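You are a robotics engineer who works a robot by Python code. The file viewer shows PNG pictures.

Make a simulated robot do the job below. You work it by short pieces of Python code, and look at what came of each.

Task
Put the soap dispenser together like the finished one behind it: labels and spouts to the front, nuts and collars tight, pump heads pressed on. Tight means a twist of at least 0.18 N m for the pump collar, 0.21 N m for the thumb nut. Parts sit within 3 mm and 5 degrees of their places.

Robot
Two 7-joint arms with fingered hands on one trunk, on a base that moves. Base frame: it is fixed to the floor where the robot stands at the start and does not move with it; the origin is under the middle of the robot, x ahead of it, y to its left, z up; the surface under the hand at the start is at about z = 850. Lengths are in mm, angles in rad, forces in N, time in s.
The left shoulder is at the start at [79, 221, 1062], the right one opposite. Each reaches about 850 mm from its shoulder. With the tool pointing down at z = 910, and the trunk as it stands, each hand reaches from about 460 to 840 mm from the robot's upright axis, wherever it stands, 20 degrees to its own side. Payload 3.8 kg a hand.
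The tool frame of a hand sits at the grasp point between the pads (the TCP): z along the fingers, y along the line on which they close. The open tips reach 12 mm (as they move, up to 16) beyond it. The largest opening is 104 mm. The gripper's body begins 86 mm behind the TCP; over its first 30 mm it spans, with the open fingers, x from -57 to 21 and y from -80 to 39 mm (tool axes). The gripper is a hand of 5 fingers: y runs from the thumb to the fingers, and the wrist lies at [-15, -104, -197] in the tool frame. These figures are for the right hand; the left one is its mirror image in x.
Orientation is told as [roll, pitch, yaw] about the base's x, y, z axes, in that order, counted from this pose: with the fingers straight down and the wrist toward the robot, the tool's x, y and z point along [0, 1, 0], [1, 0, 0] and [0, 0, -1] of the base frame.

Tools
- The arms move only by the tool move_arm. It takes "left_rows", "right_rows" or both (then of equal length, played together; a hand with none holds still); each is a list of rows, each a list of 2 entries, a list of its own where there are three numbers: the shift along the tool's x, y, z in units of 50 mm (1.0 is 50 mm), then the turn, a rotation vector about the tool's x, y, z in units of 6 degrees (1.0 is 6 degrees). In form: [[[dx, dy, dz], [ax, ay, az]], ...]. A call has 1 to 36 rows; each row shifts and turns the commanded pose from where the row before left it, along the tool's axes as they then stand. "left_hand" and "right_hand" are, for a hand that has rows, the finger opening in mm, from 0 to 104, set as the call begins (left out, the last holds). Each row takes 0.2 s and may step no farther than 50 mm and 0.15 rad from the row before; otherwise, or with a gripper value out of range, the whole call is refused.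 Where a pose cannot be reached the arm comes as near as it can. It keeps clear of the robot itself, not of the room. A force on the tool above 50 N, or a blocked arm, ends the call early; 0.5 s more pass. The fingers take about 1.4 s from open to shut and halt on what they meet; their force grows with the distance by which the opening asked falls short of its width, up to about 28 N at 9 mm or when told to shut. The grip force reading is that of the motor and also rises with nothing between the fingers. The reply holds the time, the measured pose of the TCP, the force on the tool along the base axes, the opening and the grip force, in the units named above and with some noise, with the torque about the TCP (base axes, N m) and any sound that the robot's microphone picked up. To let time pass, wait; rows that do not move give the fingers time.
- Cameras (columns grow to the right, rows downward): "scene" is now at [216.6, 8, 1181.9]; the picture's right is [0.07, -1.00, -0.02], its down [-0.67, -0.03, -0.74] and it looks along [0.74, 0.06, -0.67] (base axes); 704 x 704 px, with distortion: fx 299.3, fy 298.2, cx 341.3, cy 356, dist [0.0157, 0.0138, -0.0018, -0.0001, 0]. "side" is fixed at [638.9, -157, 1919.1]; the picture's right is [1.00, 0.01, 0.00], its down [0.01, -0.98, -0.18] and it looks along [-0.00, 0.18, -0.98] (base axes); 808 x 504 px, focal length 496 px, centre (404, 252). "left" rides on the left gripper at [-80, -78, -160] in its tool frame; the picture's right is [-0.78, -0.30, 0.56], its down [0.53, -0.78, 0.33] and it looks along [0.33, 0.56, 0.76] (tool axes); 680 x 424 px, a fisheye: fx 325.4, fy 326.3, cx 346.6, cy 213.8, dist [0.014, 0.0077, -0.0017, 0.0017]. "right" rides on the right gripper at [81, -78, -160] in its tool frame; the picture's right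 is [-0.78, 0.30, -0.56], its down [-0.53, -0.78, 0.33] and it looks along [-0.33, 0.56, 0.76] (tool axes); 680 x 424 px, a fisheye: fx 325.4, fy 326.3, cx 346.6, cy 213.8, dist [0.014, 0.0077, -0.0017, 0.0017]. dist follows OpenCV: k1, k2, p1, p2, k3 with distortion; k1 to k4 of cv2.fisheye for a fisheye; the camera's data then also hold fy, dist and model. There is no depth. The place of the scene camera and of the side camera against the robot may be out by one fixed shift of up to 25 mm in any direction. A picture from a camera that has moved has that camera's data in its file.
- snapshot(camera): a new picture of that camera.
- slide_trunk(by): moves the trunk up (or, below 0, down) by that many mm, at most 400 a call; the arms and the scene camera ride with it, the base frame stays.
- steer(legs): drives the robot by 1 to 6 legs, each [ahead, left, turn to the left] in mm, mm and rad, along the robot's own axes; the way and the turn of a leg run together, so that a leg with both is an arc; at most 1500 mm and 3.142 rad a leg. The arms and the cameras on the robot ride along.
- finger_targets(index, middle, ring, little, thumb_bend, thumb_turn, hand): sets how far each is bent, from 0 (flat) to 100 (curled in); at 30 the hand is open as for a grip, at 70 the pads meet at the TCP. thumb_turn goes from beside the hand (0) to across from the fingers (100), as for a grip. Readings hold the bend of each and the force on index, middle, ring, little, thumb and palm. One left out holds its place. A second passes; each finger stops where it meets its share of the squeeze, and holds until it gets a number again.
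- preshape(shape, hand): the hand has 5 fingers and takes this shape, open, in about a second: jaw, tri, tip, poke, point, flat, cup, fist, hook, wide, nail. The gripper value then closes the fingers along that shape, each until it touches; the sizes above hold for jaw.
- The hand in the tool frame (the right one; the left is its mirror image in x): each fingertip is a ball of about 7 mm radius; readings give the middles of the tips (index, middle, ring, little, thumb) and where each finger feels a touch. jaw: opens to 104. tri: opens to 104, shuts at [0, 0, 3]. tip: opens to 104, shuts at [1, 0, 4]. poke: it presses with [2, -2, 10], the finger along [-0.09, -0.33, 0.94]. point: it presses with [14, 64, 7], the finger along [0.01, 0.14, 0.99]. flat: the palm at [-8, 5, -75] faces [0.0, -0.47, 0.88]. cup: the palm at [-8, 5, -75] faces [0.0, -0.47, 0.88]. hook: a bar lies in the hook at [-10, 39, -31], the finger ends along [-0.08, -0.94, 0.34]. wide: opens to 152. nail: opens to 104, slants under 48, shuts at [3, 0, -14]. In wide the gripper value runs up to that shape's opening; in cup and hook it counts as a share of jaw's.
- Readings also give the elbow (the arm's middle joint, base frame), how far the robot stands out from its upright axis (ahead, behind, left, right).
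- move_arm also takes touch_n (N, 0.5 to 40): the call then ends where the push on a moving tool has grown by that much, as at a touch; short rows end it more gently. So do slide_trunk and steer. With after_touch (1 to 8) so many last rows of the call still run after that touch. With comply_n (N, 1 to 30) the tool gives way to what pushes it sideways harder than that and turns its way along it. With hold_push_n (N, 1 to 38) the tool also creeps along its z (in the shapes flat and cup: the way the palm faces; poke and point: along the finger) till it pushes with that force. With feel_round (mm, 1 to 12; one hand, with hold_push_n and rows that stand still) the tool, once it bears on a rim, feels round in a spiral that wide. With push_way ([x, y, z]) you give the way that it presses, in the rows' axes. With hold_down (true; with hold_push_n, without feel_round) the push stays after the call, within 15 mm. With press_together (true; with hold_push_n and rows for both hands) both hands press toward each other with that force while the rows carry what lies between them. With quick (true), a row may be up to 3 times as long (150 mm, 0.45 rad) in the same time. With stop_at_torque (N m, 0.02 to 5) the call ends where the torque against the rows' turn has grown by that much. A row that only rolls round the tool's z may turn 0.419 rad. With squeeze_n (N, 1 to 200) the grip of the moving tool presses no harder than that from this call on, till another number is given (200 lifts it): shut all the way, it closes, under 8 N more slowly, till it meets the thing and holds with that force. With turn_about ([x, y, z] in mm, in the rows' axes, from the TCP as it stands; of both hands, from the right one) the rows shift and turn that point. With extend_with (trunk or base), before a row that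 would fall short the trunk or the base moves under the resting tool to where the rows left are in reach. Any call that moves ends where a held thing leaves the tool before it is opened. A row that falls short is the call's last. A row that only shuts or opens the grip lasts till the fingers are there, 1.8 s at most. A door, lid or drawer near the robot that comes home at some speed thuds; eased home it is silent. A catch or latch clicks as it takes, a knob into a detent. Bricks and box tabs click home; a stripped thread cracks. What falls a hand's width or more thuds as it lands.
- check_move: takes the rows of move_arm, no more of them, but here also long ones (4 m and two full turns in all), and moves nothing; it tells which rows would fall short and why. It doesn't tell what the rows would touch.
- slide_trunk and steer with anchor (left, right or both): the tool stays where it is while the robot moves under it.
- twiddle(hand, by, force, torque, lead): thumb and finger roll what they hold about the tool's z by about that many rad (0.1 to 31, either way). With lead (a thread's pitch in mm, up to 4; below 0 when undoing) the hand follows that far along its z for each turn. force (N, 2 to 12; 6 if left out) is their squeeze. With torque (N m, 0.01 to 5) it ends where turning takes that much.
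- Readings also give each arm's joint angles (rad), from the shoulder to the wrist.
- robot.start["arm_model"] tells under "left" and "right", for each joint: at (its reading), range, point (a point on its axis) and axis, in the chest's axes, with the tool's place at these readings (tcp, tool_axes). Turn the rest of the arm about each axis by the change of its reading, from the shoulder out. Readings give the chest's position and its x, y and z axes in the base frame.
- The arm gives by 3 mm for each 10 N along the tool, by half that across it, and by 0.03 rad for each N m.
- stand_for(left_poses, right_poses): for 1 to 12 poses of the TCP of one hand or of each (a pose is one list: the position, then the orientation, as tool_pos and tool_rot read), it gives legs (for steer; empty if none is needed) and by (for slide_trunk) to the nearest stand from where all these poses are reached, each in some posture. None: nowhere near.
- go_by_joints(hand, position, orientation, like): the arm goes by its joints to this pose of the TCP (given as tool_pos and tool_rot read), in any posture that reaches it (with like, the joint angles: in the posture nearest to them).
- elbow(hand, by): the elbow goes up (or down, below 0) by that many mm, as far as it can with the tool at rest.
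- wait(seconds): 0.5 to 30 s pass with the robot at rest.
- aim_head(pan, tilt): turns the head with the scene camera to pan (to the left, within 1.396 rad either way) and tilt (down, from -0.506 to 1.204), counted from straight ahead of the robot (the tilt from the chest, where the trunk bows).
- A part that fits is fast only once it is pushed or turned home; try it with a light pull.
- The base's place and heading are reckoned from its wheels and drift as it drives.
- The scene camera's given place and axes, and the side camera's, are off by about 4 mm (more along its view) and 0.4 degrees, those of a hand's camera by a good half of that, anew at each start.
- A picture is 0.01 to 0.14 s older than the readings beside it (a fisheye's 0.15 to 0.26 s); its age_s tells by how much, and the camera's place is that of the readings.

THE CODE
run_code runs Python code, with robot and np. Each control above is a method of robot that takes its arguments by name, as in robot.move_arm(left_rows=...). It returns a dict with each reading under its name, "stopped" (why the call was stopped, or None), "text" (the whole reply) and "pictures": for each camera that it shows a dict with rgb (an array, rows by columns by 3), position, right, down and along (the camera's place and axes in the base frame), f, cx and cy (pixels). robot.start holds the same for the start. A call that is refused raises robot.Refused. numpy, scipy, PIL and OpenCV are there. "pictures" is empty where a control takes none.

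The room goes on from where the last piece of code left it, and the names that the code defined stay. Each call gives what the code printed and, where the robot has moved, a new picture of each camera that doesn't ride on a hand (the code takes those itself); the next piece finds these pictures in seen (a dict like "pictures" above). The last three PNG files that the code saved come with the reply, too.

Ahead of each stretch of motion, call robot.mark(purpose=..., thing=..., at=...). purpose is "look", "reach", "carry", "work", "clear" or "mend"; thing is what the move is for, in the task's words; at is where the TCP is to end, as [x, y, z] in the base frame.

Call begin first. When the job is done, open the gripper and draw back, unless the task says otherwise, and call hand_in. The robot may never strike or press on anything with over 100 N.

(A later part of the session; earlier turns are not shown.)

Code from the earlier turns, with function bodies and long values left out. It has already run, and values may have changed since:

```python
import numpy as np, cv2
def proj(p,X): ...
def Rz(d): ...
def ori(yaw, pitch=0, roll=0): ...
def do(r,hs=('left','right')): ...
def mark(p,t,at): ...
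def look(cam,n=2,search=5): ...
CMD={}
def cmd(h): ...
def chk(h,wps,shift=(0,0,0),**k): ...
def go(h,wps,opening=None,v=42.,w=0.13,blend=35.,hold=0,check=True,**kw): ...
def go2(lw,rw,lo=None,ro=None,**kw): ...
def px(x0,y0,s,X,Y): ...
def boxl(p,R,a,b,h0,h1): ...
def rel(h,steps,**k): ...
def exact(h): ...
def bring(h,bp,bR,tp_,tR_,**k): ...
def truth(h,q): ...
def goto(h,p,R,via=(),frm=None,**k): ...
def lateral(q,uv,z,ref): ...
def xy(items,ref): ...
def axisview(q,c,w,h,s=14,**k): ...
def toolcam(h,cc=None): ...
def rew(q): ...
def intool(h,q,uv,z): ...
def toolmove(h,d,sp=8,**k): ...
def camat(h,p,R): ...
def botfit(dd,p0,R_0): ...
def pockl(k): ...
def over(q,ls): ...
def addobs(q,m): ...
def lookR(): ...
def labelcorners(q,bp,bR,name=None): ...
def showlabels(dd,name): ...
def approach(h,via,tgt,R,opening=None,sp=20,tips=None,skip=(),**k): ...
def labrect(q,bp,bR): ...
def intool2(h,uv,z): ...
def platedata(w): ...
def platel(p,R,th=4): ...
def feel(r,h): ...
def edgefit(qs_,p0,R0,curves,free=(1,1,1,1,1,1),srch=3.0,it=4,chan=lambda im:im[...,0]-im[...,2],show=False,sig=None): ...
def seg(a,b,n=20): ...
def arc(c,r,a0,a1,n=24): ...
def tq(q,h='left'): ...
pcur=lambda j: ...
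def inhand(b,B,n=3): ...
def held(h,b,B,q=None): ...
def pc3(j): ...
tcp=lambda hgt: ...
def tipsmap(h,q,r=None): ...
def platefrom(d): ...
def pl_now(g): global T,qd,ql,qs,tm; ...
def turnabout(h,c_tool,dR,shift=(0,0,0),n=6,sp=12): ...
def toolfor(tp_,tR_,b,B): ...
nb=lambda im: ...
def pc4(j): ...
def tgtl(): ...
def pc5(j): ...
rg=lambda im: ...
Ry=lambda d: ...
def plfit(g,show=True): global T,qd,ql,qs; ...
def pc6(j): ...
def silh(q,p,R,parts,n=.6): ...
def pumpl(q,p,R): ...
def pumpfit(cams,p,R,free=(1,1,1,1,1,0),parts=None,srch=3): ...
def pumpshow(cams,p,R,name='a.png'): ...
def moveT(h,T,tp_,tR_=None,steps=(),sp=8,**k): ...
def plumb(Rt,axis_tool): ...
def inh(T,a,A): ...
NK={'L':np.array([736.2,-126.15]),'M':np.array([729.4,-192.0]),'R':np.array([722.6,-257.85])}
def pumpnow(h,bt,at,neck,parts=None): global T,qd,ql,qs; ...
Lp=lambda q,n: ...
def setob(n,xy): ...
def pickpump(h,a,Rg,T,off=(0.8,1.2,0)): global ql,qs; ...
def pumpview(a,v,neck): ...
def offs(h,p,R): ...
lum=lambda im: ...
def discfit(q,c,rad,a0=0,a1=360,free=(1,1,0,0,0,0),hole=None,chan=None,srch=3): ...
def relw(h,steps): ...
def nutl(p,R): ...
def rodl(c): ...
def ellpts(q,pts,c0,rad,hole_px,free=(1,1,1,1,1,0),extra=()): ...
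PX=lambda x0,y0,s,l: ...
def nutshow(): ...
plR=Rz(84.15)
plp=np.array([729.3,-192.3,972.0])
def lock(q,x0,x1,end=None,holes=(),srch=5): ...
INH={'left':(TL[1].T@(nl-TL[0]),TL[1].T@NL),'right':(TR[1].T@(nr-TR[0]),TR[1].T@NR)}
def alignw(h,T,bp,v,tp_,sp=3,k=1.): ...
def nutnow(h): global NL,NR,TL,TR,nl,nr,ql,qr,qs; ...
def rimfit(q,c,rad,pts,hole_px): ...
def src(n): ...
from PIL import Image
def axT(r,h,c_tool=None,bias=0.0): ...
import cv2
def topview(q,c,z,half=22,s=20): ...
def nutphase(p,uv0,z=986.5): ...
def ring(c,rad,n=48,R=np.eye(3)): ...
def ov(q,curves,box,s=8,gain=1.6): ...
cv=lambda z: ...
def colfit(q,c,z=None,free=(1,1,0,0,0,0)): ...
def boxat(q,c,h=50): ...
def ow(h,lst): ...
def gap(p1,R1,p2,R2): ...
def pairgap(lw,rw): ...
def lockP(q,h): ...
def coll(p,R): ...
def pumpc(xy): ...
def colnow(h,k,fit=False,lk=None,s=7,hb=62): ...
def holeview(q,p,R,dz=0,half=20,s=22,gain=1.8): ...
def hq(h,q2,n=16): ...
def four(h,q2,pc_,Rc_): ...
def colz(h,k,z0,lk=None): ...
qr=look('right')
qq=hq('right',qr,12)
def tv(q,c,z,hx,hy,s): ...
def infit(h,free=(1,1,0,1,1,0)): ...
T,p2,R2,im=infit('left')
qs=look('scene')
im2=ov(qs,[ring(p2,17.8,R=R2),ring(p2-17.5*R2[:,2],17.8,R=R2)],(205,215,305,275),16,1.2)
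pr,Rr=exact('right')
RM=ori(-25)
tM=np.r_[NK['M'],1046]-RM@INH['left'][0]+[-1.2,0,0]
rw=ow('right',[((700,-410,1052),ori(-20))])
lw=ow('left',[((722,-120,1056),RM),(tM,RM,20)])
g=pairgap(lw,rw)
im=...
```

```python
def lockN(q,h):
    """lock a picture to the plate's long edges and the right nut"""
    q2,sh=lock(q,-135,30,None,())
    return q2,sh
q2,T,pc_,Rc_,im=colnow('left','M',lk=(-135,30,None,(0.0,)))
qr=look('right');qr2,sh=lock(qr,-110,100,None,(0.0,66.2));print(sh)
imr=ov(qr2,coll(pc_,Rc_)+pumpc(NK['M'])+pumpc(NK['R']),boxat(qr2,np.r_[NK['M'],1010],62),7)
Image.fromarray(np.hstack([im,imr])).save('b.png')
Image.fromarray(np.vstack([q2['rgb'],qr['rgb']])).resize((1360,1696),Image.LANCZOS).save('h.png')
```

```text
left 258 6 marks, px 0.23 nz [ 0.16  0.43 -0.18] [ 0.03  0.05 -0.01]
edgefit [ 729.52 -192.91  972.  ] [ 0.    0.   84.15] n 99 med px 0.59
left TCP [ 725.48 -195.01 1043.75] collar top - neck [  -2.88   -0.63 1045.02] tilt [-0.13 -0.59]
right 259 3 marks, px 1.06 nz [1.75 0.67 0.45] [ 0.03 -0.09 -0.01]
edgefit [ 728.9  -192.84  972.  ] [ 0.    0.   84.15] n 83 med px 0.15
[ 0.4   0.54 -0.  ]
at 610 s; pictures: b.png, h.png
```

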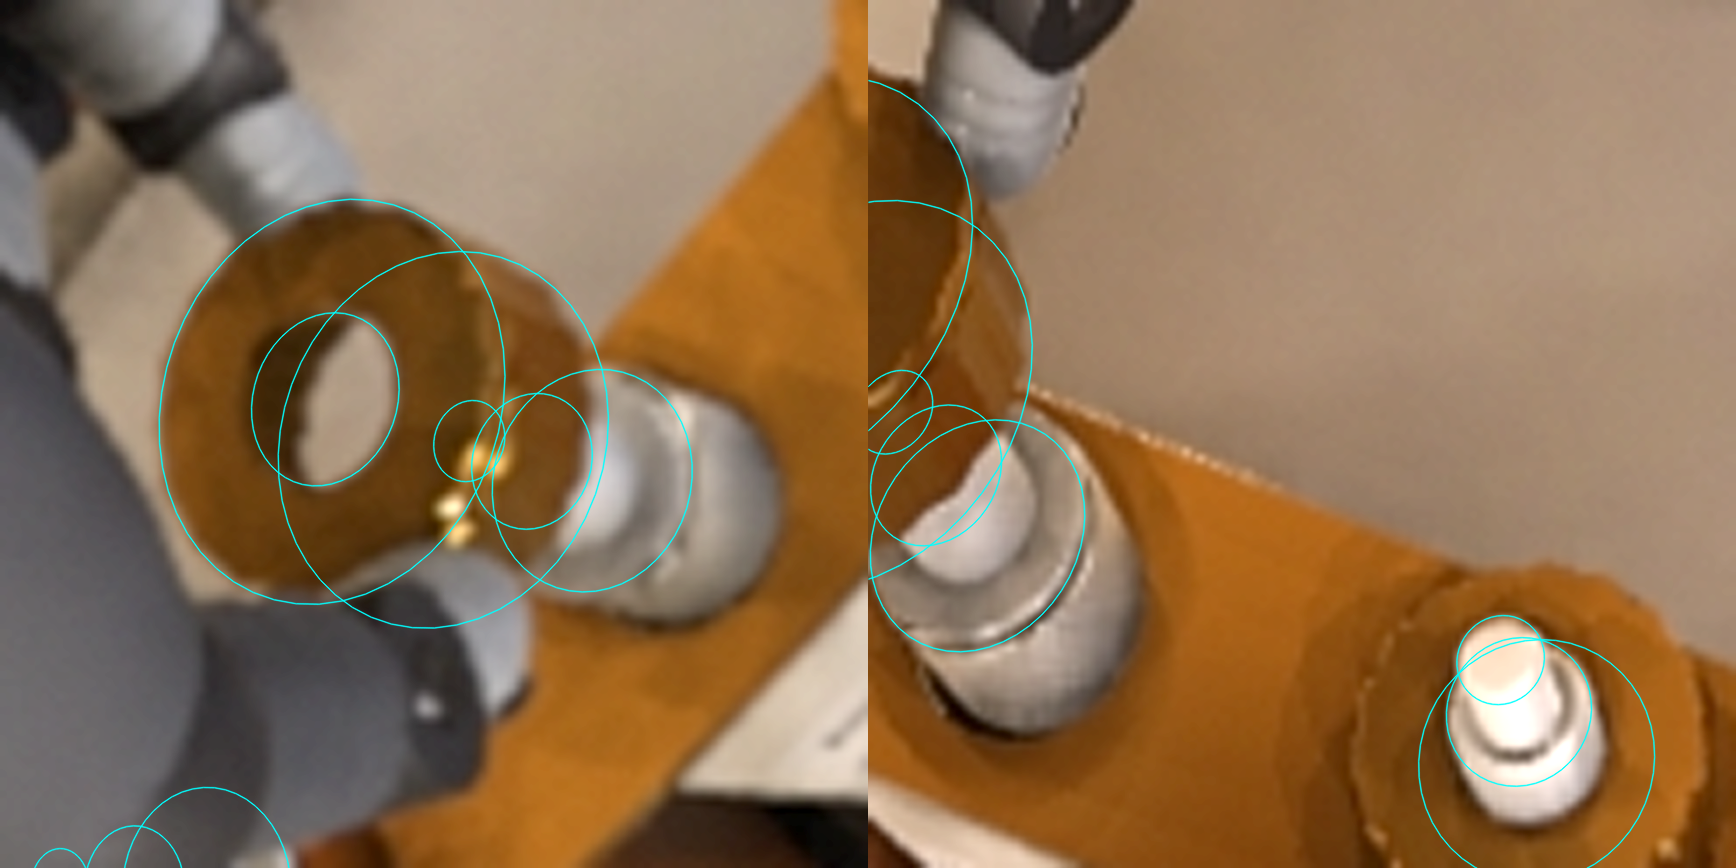

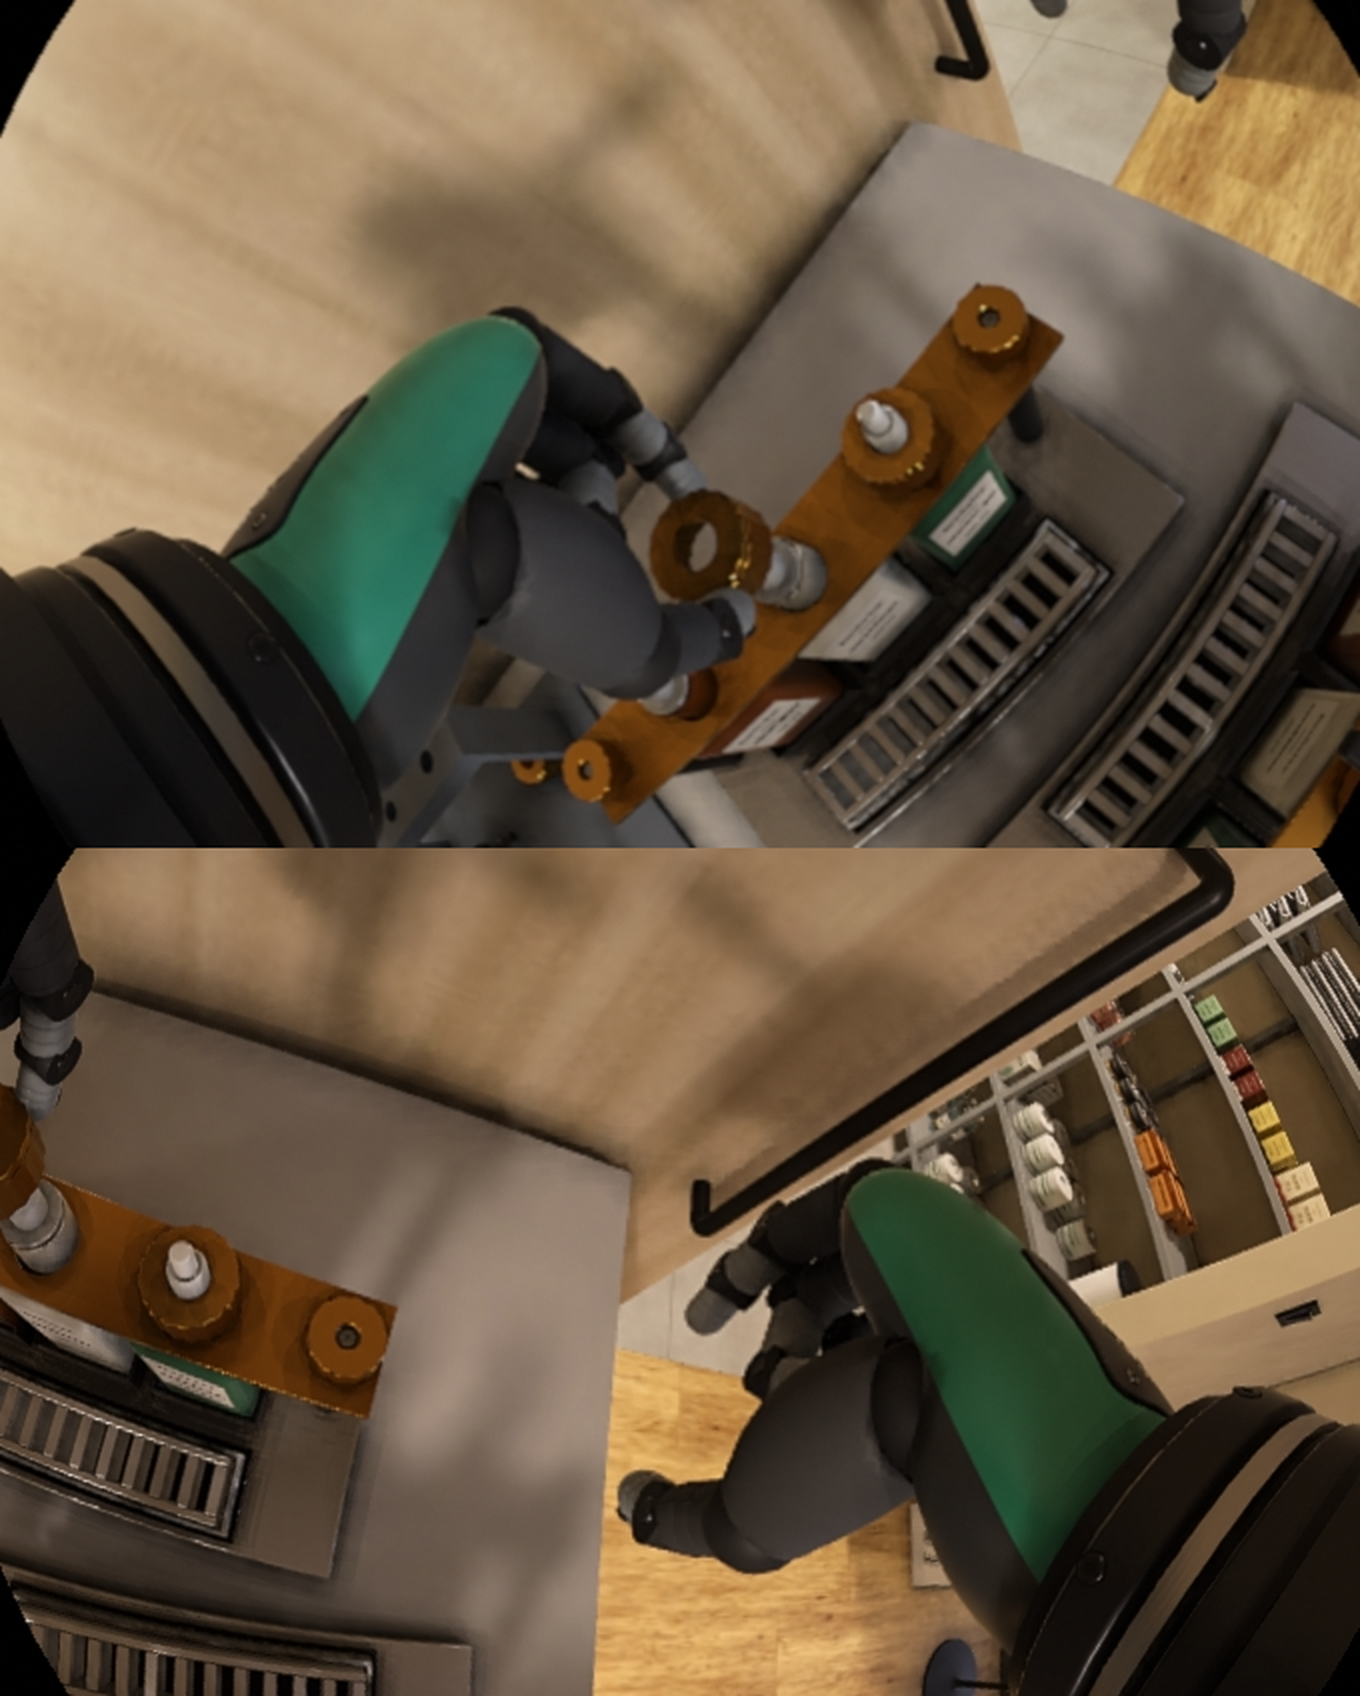

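```python
r=rel('left',[((2.8,0.6,-7),0,7),((2.8,0.6,-32),0,8)],touch_n=3)
q2,T,pc_,Rc_,im=colnow('left','M',lk=(-135,30,None,()))
four('left',q2,pc_,Rc_)
```

```text
t 611.7 stopped: None
left [728.1, -194.8, 1012.3] [  0.1  -0.1 -25. ] F [0.3, -0.2, 0.1] T [-0.03, -0.05, 0.04] open 27.9 grip 7.4 [6.8, 0.0, 0.1, 0.0, 6.8, 0.0]
left joints allow a turn about the tool's z of: [1.222, -1.047]
exact [ 728.53 -195.05 1012.88] [ -0.03  -0.13 -24.94] elbow [524.9, 157.5, 1117.4]
left 260 3 marks, px 0.33 nz [-0.9   0.35 -0.56] [ 0.04  0.04 -0.04]
edgefit [745.96  14.16 972.  ] [ 0.    0.   84.15] n 3 med px 0.83
left TCP [ 711.31 -401.34 1012.86] collar top - neck [ -17.05 -206.96 1014.12] tilt [-0.04 -0.39]
at 612 s; pictures: scene, side, a.png
```

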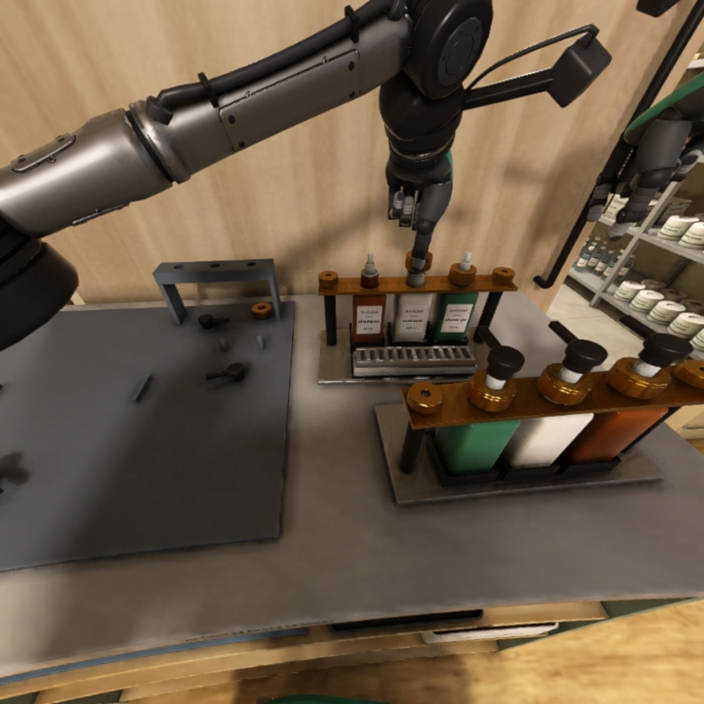

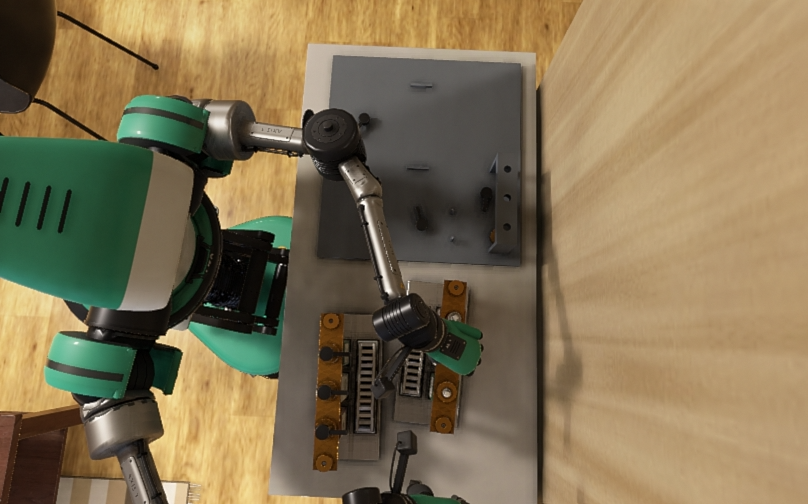

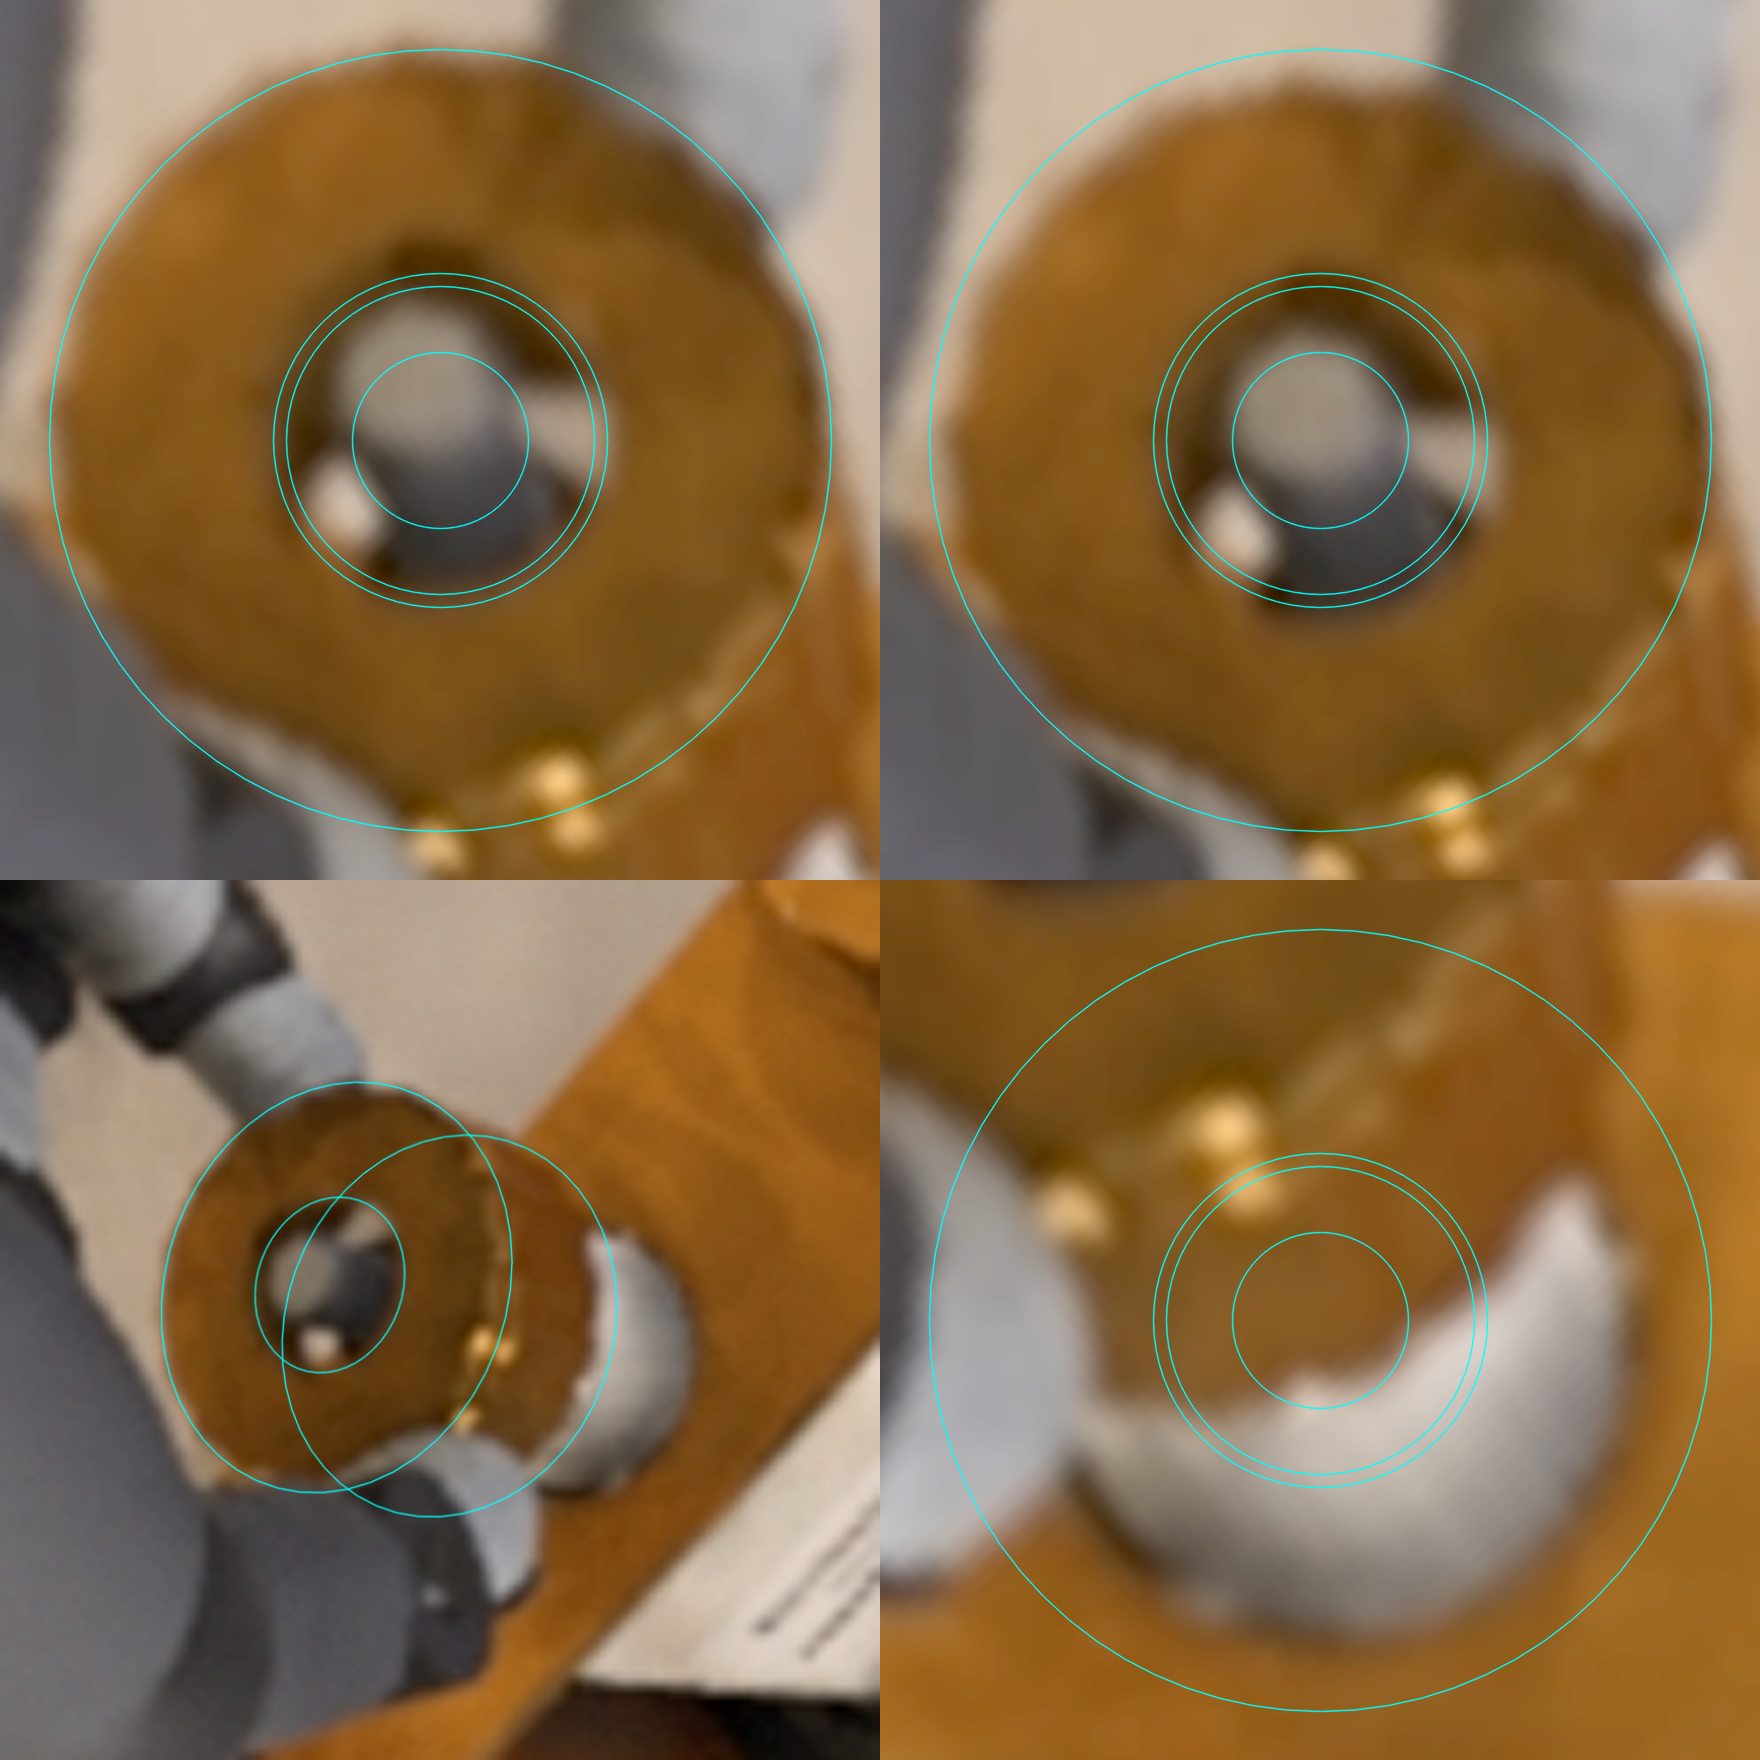

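```python
r=rel('left',[((0.2,0,-16),0,1.8)],touch_n=4)
z=exact('left')[0][2];print('z',z)
if z>1002.5:
    r=robot.move_arm(left_rows=[[[0,0,0],[0,0,0]]]*3,left_hand=0,squeeze_n=12,hold_push_n=4,feel_round=2.5);do(r,('left',));CMD['left']=None
def lock2(q,x0=-135,x1=30,nuts=('R',)):
    """picture's place from the plate's long edges and a nut's top"""
    l=plR.T@(q['position']-plp);zf=0 if l[1]>-22 else -5;zn=-5 if l[1]>22 else 0
    cv=[seg((x0,-22,zf),(x1,-22,zf),40),seg((x0,22,zn),(x1,22,zn),40)]
    for n in nuts:
        hx=124.85 if n=='L' else -124.7;az=np.degrees(np.arctan2(l[1],l[0]-hx))+180
        cv.append(arc((hx,0,14.6),13.7,az-85,az+85,40))
    a,A=edgefit([q],plp,plR,lambda j:cv,free=(1,1,0,0,0,0),chan=rg,srch=4,it=5)
    q2=dict(q);q2['position']=q['position']-(a-plp);return q2,-(a-plp)
def now(h,**k):
    q=look(h);T=truth(h,q);q2,sh=lock2(q,**k);return q2,(T[0]+sh,T[1])
q2,T=now('left');pc_,Rc_=T[0]+T[1]@INH['left'][0],T[1]@INH['left'][1];print(T[0],'collar-neck',pc_-np.r_[NK['M'],0]);feel(r,'left')
im=ov(q2,coll(pc_,Rc_)+pumpc(NK['M']),boxat(q2,pc_-[0,0,10],62),7)
four('left',q2,pc_,Rc_)
```

```text
t 614.5 stopped: stopped in row 11 (left hand): the force on the tool changed by as much as was asked; the commanded pose now lies on the row's line, as far along as the tool got
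left [728.9, -194.2, 999.2] [  0.   -0.1 -25. ] F [-0.2, -1.3, 1.9] T [-0.01, -0.01, 0.03] open 29.7 grip 7.0 [6.8, 0.0, 0.0, 0.0, 6.8, 0.0]
left joints allow a turn about the tool's z of: [1.222, -1.047] | stopped in row 11 (left hand): the force on the tool changed by as much as was asked; the commanded pose now lies on the row's line, as far along as the tool got
exact [ 729.41 -194.61  999.03] [ -0.01  -0.14 -24.98] elbow [524.4, 160.5, 1108.4]
z 999.0279206807753
left 261 3 marks, px 0.33 nz [-1.36  0.38 -0.67] [ 0.05  0.06 -0.05]
edgefit [ 728.98 -192.27  972.  ] [ 0.    0.   84.15] n 83 med px 0.2
[ 728.73 -194.62  998.11] collar-neck [  0.38  -0.24 999.38]
[0.1, 22.5, 3.9] [8.5, -3.0, -58.7] [0.3, -22.9, 3.0] ['left_touch: [[0.8, 16.7, 3.6], -, -, -, [0.2, -17.7, 3.3]]']
at 615 s; pictures: scene, side, a.png
```

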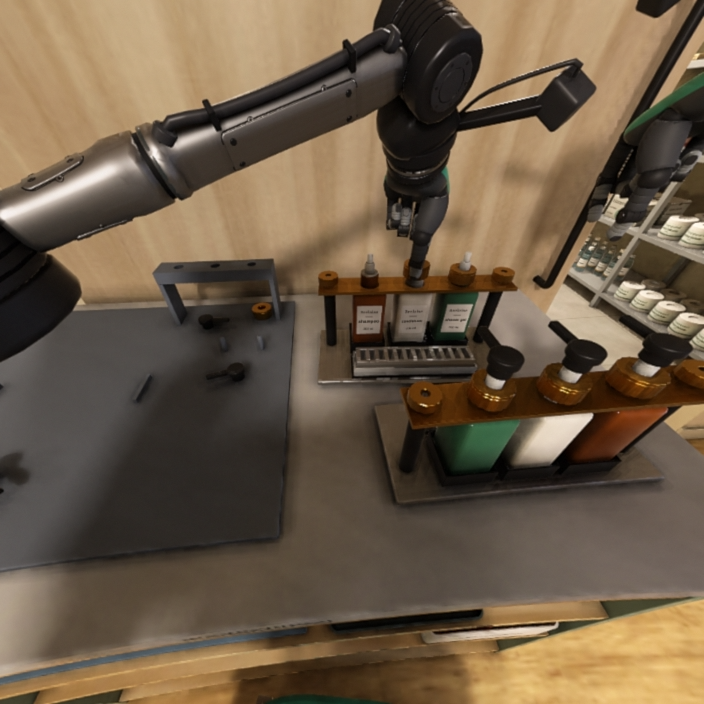

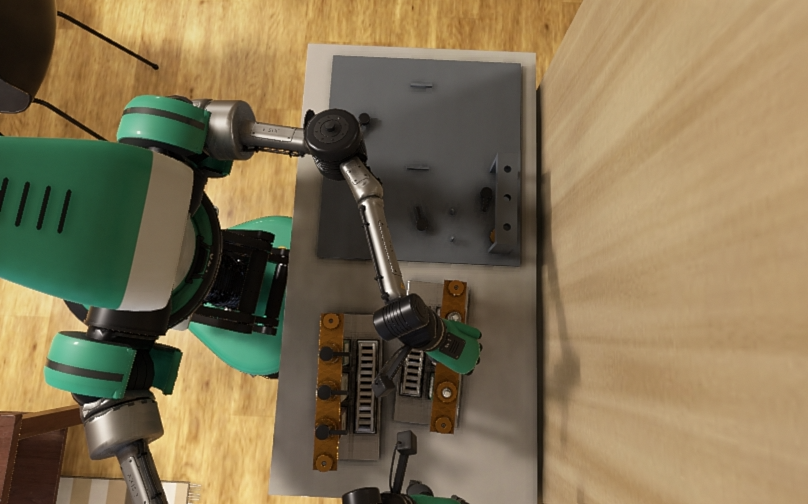

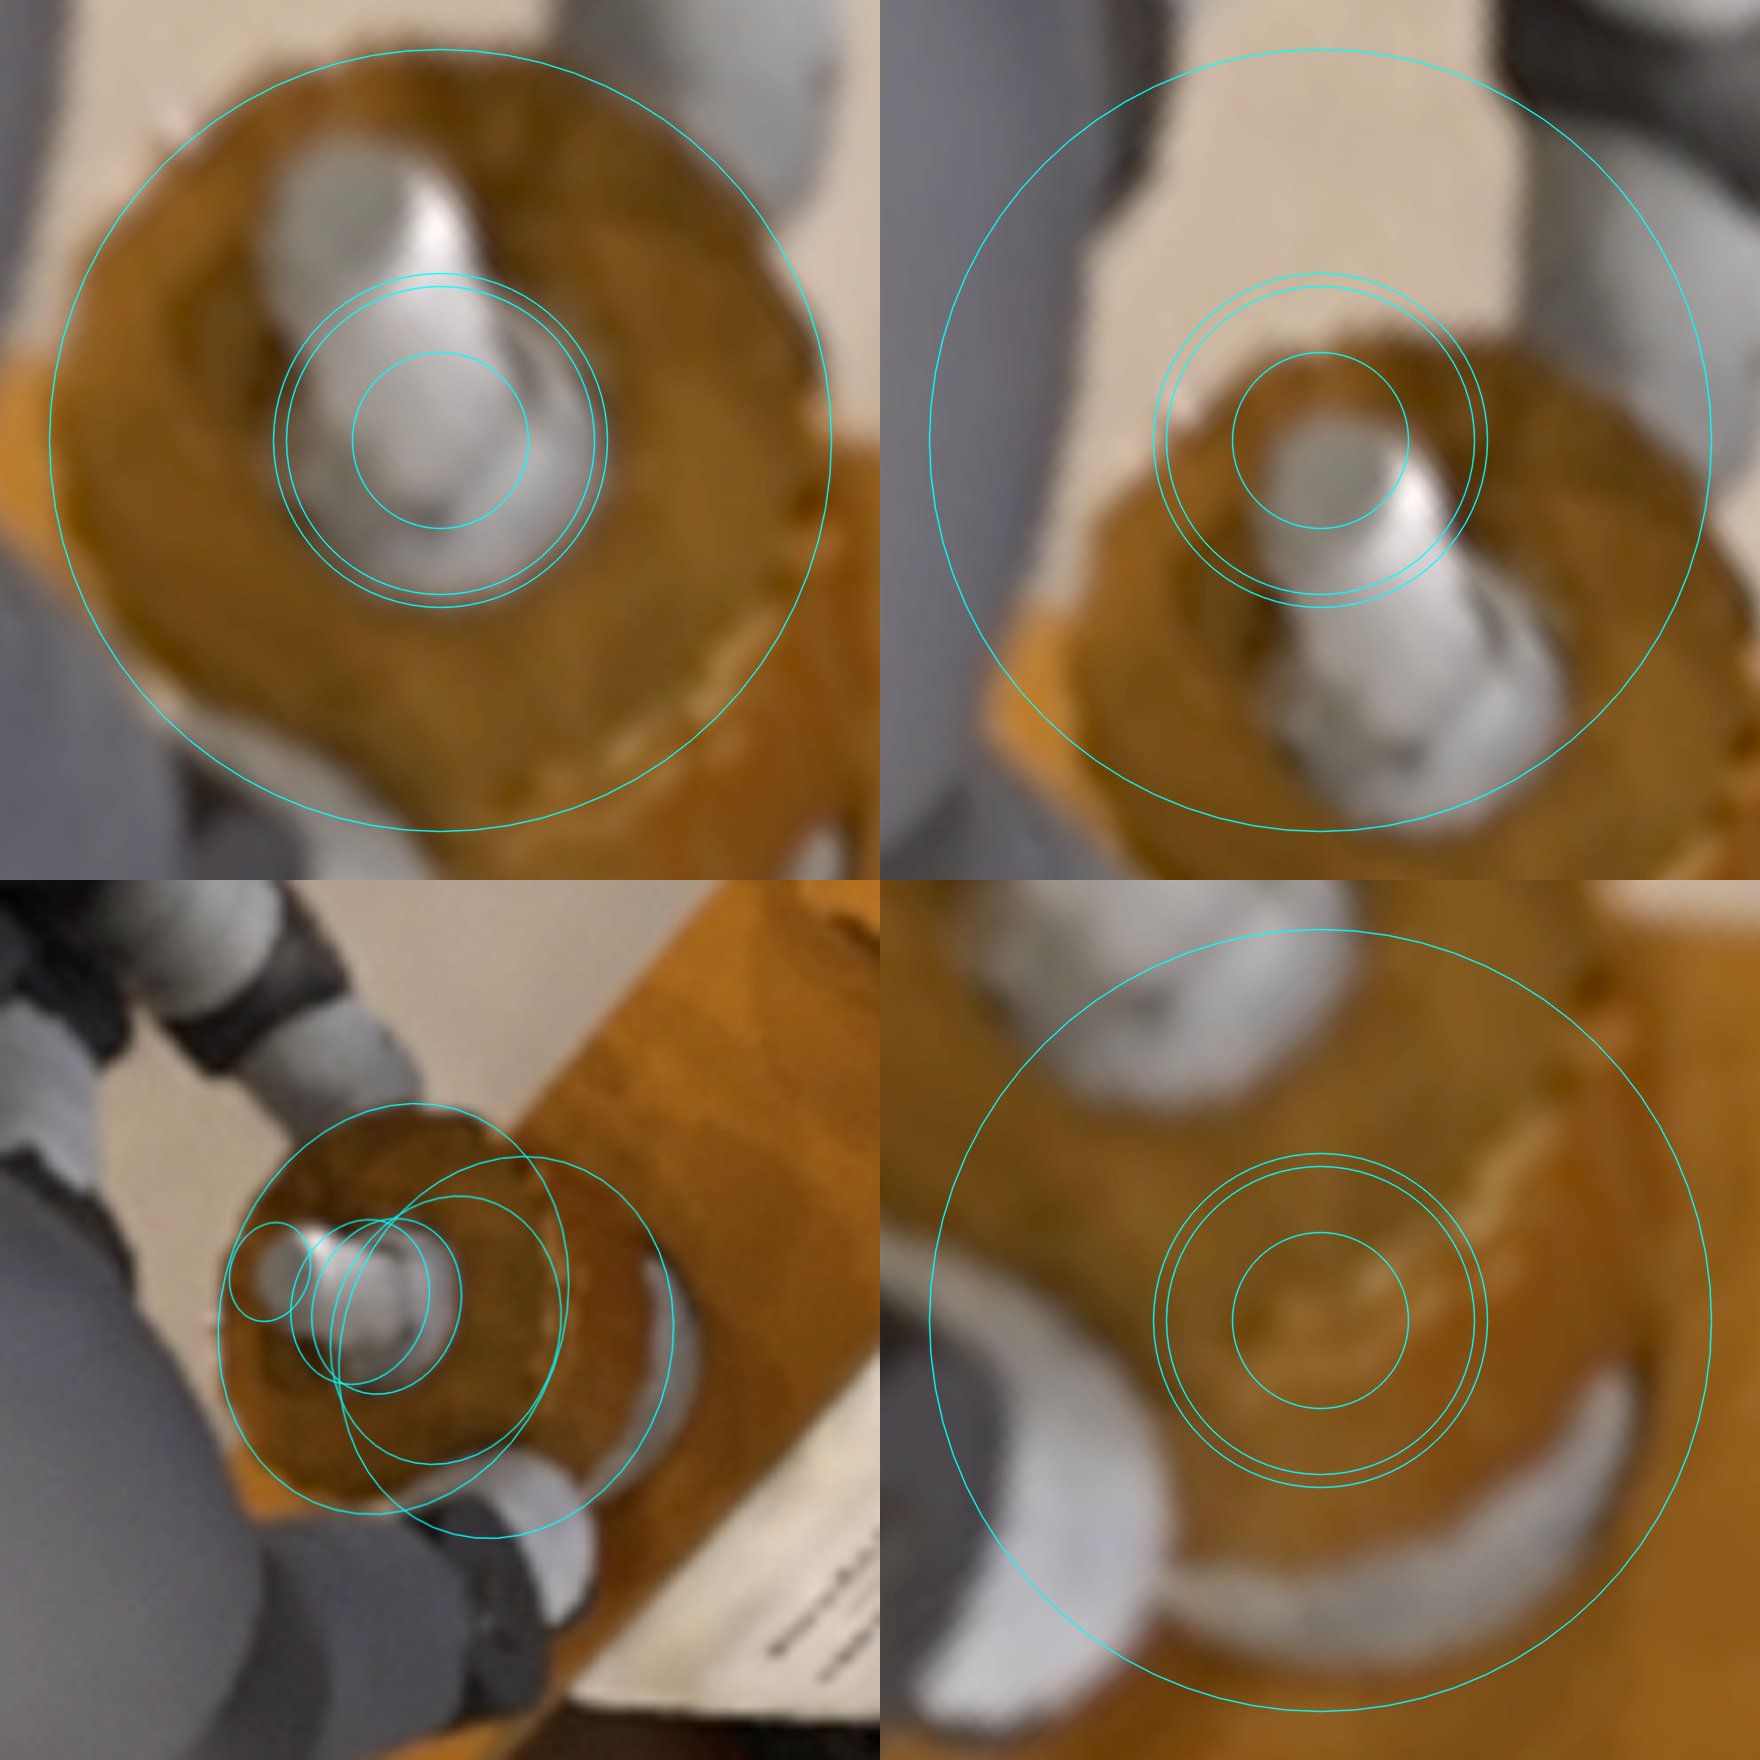

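```python
mark('work','pump collar',[*NK['M'],992])
r=robot.twiddle(hand='left',by=14.5,force=8,torque=0.09,lead=2.8);do(r,('left',));CMD['left']=None
print(r['text'][-120:])
q2,T=now('left');p=discfit(q2,(*NK['M'],993.7),17.7,20,160,srch=4);print('TCP',T[0],'collar in tool',T[1].T@(p-T[0]));feel(r,'left')
qs=look('scene')
im=ov(q2,coll(p,np.eye(3))+pumpc(NK['M']),boxat(q2,p-[0,0,10],62),7)
im2=ov(qs,[],(375,225,499,349),7,1.2)
Image.fromarray(np.hstack([im,im2])).save('a.png')
```

```text
t 658.3 stopped: the twist at the wrist rose to the torque asked for
left [728.0, -194.3, 993.9] [  0.1  -0.1 -25. ] F [-0.3, 0.6, 0.1] T [0.02, -0.01, 0.0] open 36.9 grip 0.0 [0.0, 0.1, 0.0, 0.1, 0.0, 0.1]
fingers rolled: 14.259 | strokes: 22 | stopped: the twist at the wrist rose to the torque asked for
pan, tilt: [0.07, 0.496]
fingers rolled: 14.259
strokes: 22
stopped: the twist at the wrist rose to the torque asked for
left 262 3 marks, px 0.25 nz [-0.17 -0.79 -0.22] [-0.02  0.   -0.02]
edgefit [ 729.36 -192.91  972.  ] [ 0.    0.   84.15] n 84 med px 0.39
edgefit [ 727.92 -192.31  993.7 ] [0. 0. 0.] n 28 med px 0.12
TCP [ 727.86 -193.04  993.16] collar in tool [ 0.69 -0.26 -0.54]
[-5.3, 25.5, 4.6] [9.1, -2.6, -50.8] [5.1, -27.2, 2.7] []
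scene 263 12 marks, px 0.41 nz [-0.36 -0.   -0.27] [-0.   -0.02 -0.04]
at 658 s; pictures: scene, side, a.png
```

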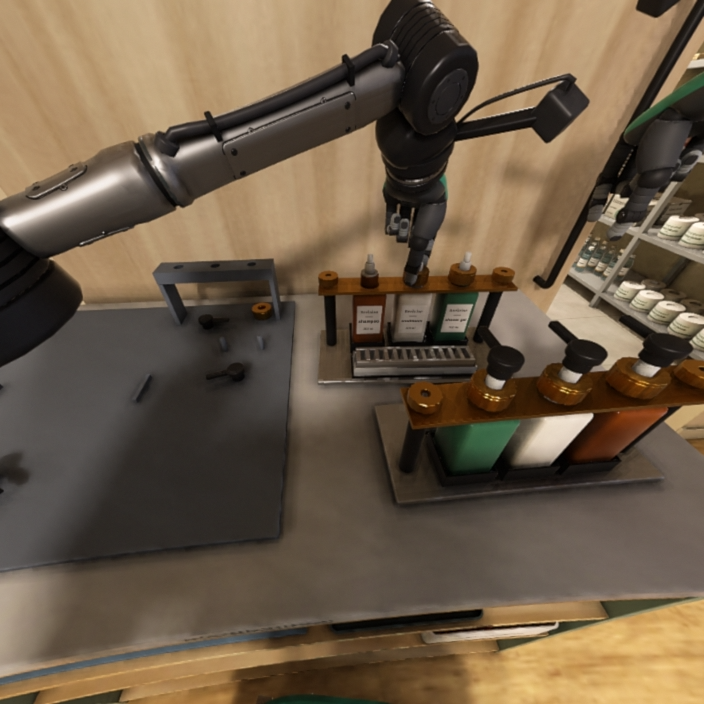

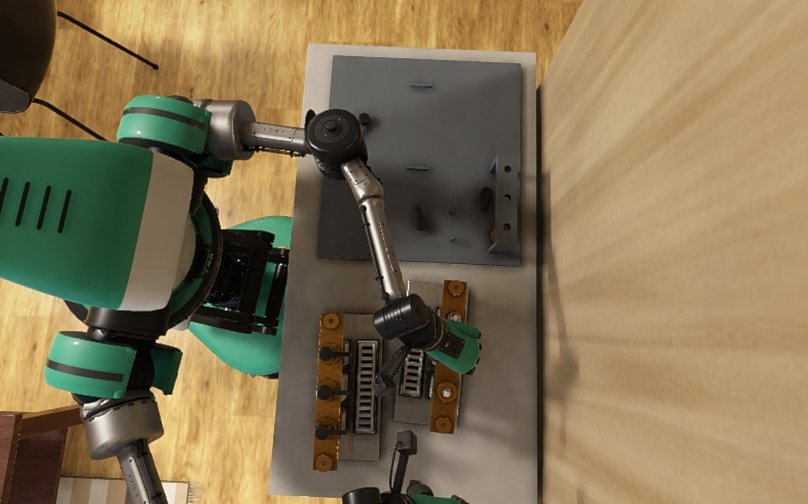

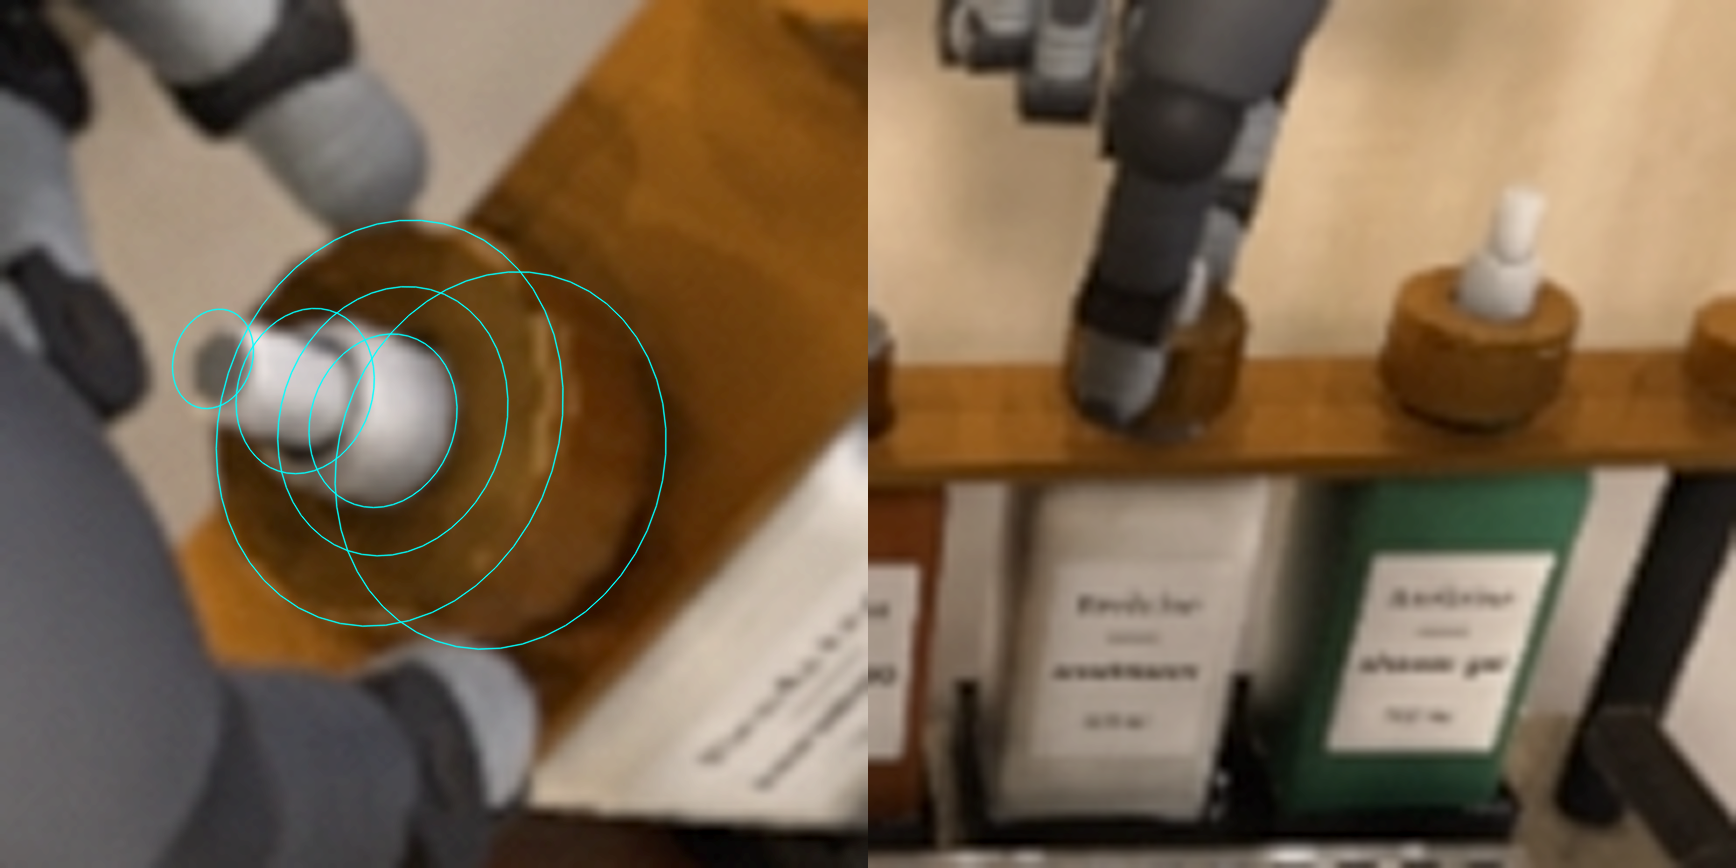

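```python
def tighten(h,sh,target=0.2,n=16):
    r=rel(h,[(sh,0,2)],opening=0,squeeze_n=20,hold=3);feel(r,h);t0=axT(r,h);print('axis torque at grip',t0)
    rows=[[[0,0,0],[0,0,0.5]]]*n+[[[0,0,0],[0,0,0]]]*2
    r=robot.move_arm(**{h+'_rows':rows},stop_at_torque=max(0.08,target-min(t0,0.12)));do(r,(h,));feel(r,h);CMD[h]=None
    print('axis torque',axT(r,h),[l for l in r['text'].split('\n') if 'sound' in l or 'mean' in l]);return r
r=tighten('left',(0.5,0.5,-1.5))
qs=look('scene');ql=look('left')
Image.fromarray(np.hstack([ov(ql,[],(295,210,419,334),7),ov(qs,[],(375,225,499,349),7,1.2)])).save('a.png')
```

```text
t 659.8 stopped: None
left [729.3, -192.8, 990.9] [  0.1  -0.2 -24.7] F [0.6, 1.5, 1.9] T [0.0, -0.04, 0.11] open 27.5 grip 20.1 [19.0, 0.0, 0.0, 0.0, 18.6, 0.0]
left joints allow a turn about the tool's z of: [1.396, -1.047]
exact [ 729.31 -193.45  990.78] [  0.06  -0.2  -24.71] elbow [525.8, 163.0, 1104.9]
[-1.4, 22.0, 3.5] [8.7, -3.8, -55.9] [0.8, -22.1, 4.2] ['left_touch: [[-2.5, 17.7, 4.0], -, -, -, [-1.1, -17.7, 2.9]]']
axis torque at grip 0.11
t 661.1 stopped: stopped in row 4 (left hand): the torque grew by the amount asked; the commanded pose is now the measured one
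left [730.6, -191.8, 990.8] [  0.3  -0.2 -33.2] F [1.6, 1.8, 0.4] T [-0.03, 0.03, 0.11] open 27.4 grip 20.3 [19.3, 0.0, 0.1, 0.1, 18.7, 0.0]
left joints allow a turn about the tool's z of: [1.222, -1.222] | stopped in row 4 (left hand): the torque grew by the amount asked; the commanded pose is now the measured one
[-1.4, 22.0, 3.5] [9.2, -1.9, -58.8] [-3.1, -21.3, 3.4] ['left_touch: [[-2.0, 17.7, 3.4], -, -, -, [-2.7, -16.8, 3.3]]']
axis torque 0.108 []
scene 264 12 marks, px 0.36 nz [-0.59  0.02 -0.17] [ 0.   -0.02 -0.05]
left 265 3 marks, px 0.17 nz [-0.65  0.4   1.08] [ 0.06 -0.03 -0.08]
at 661 s; pictures: scene, side, a.png
```

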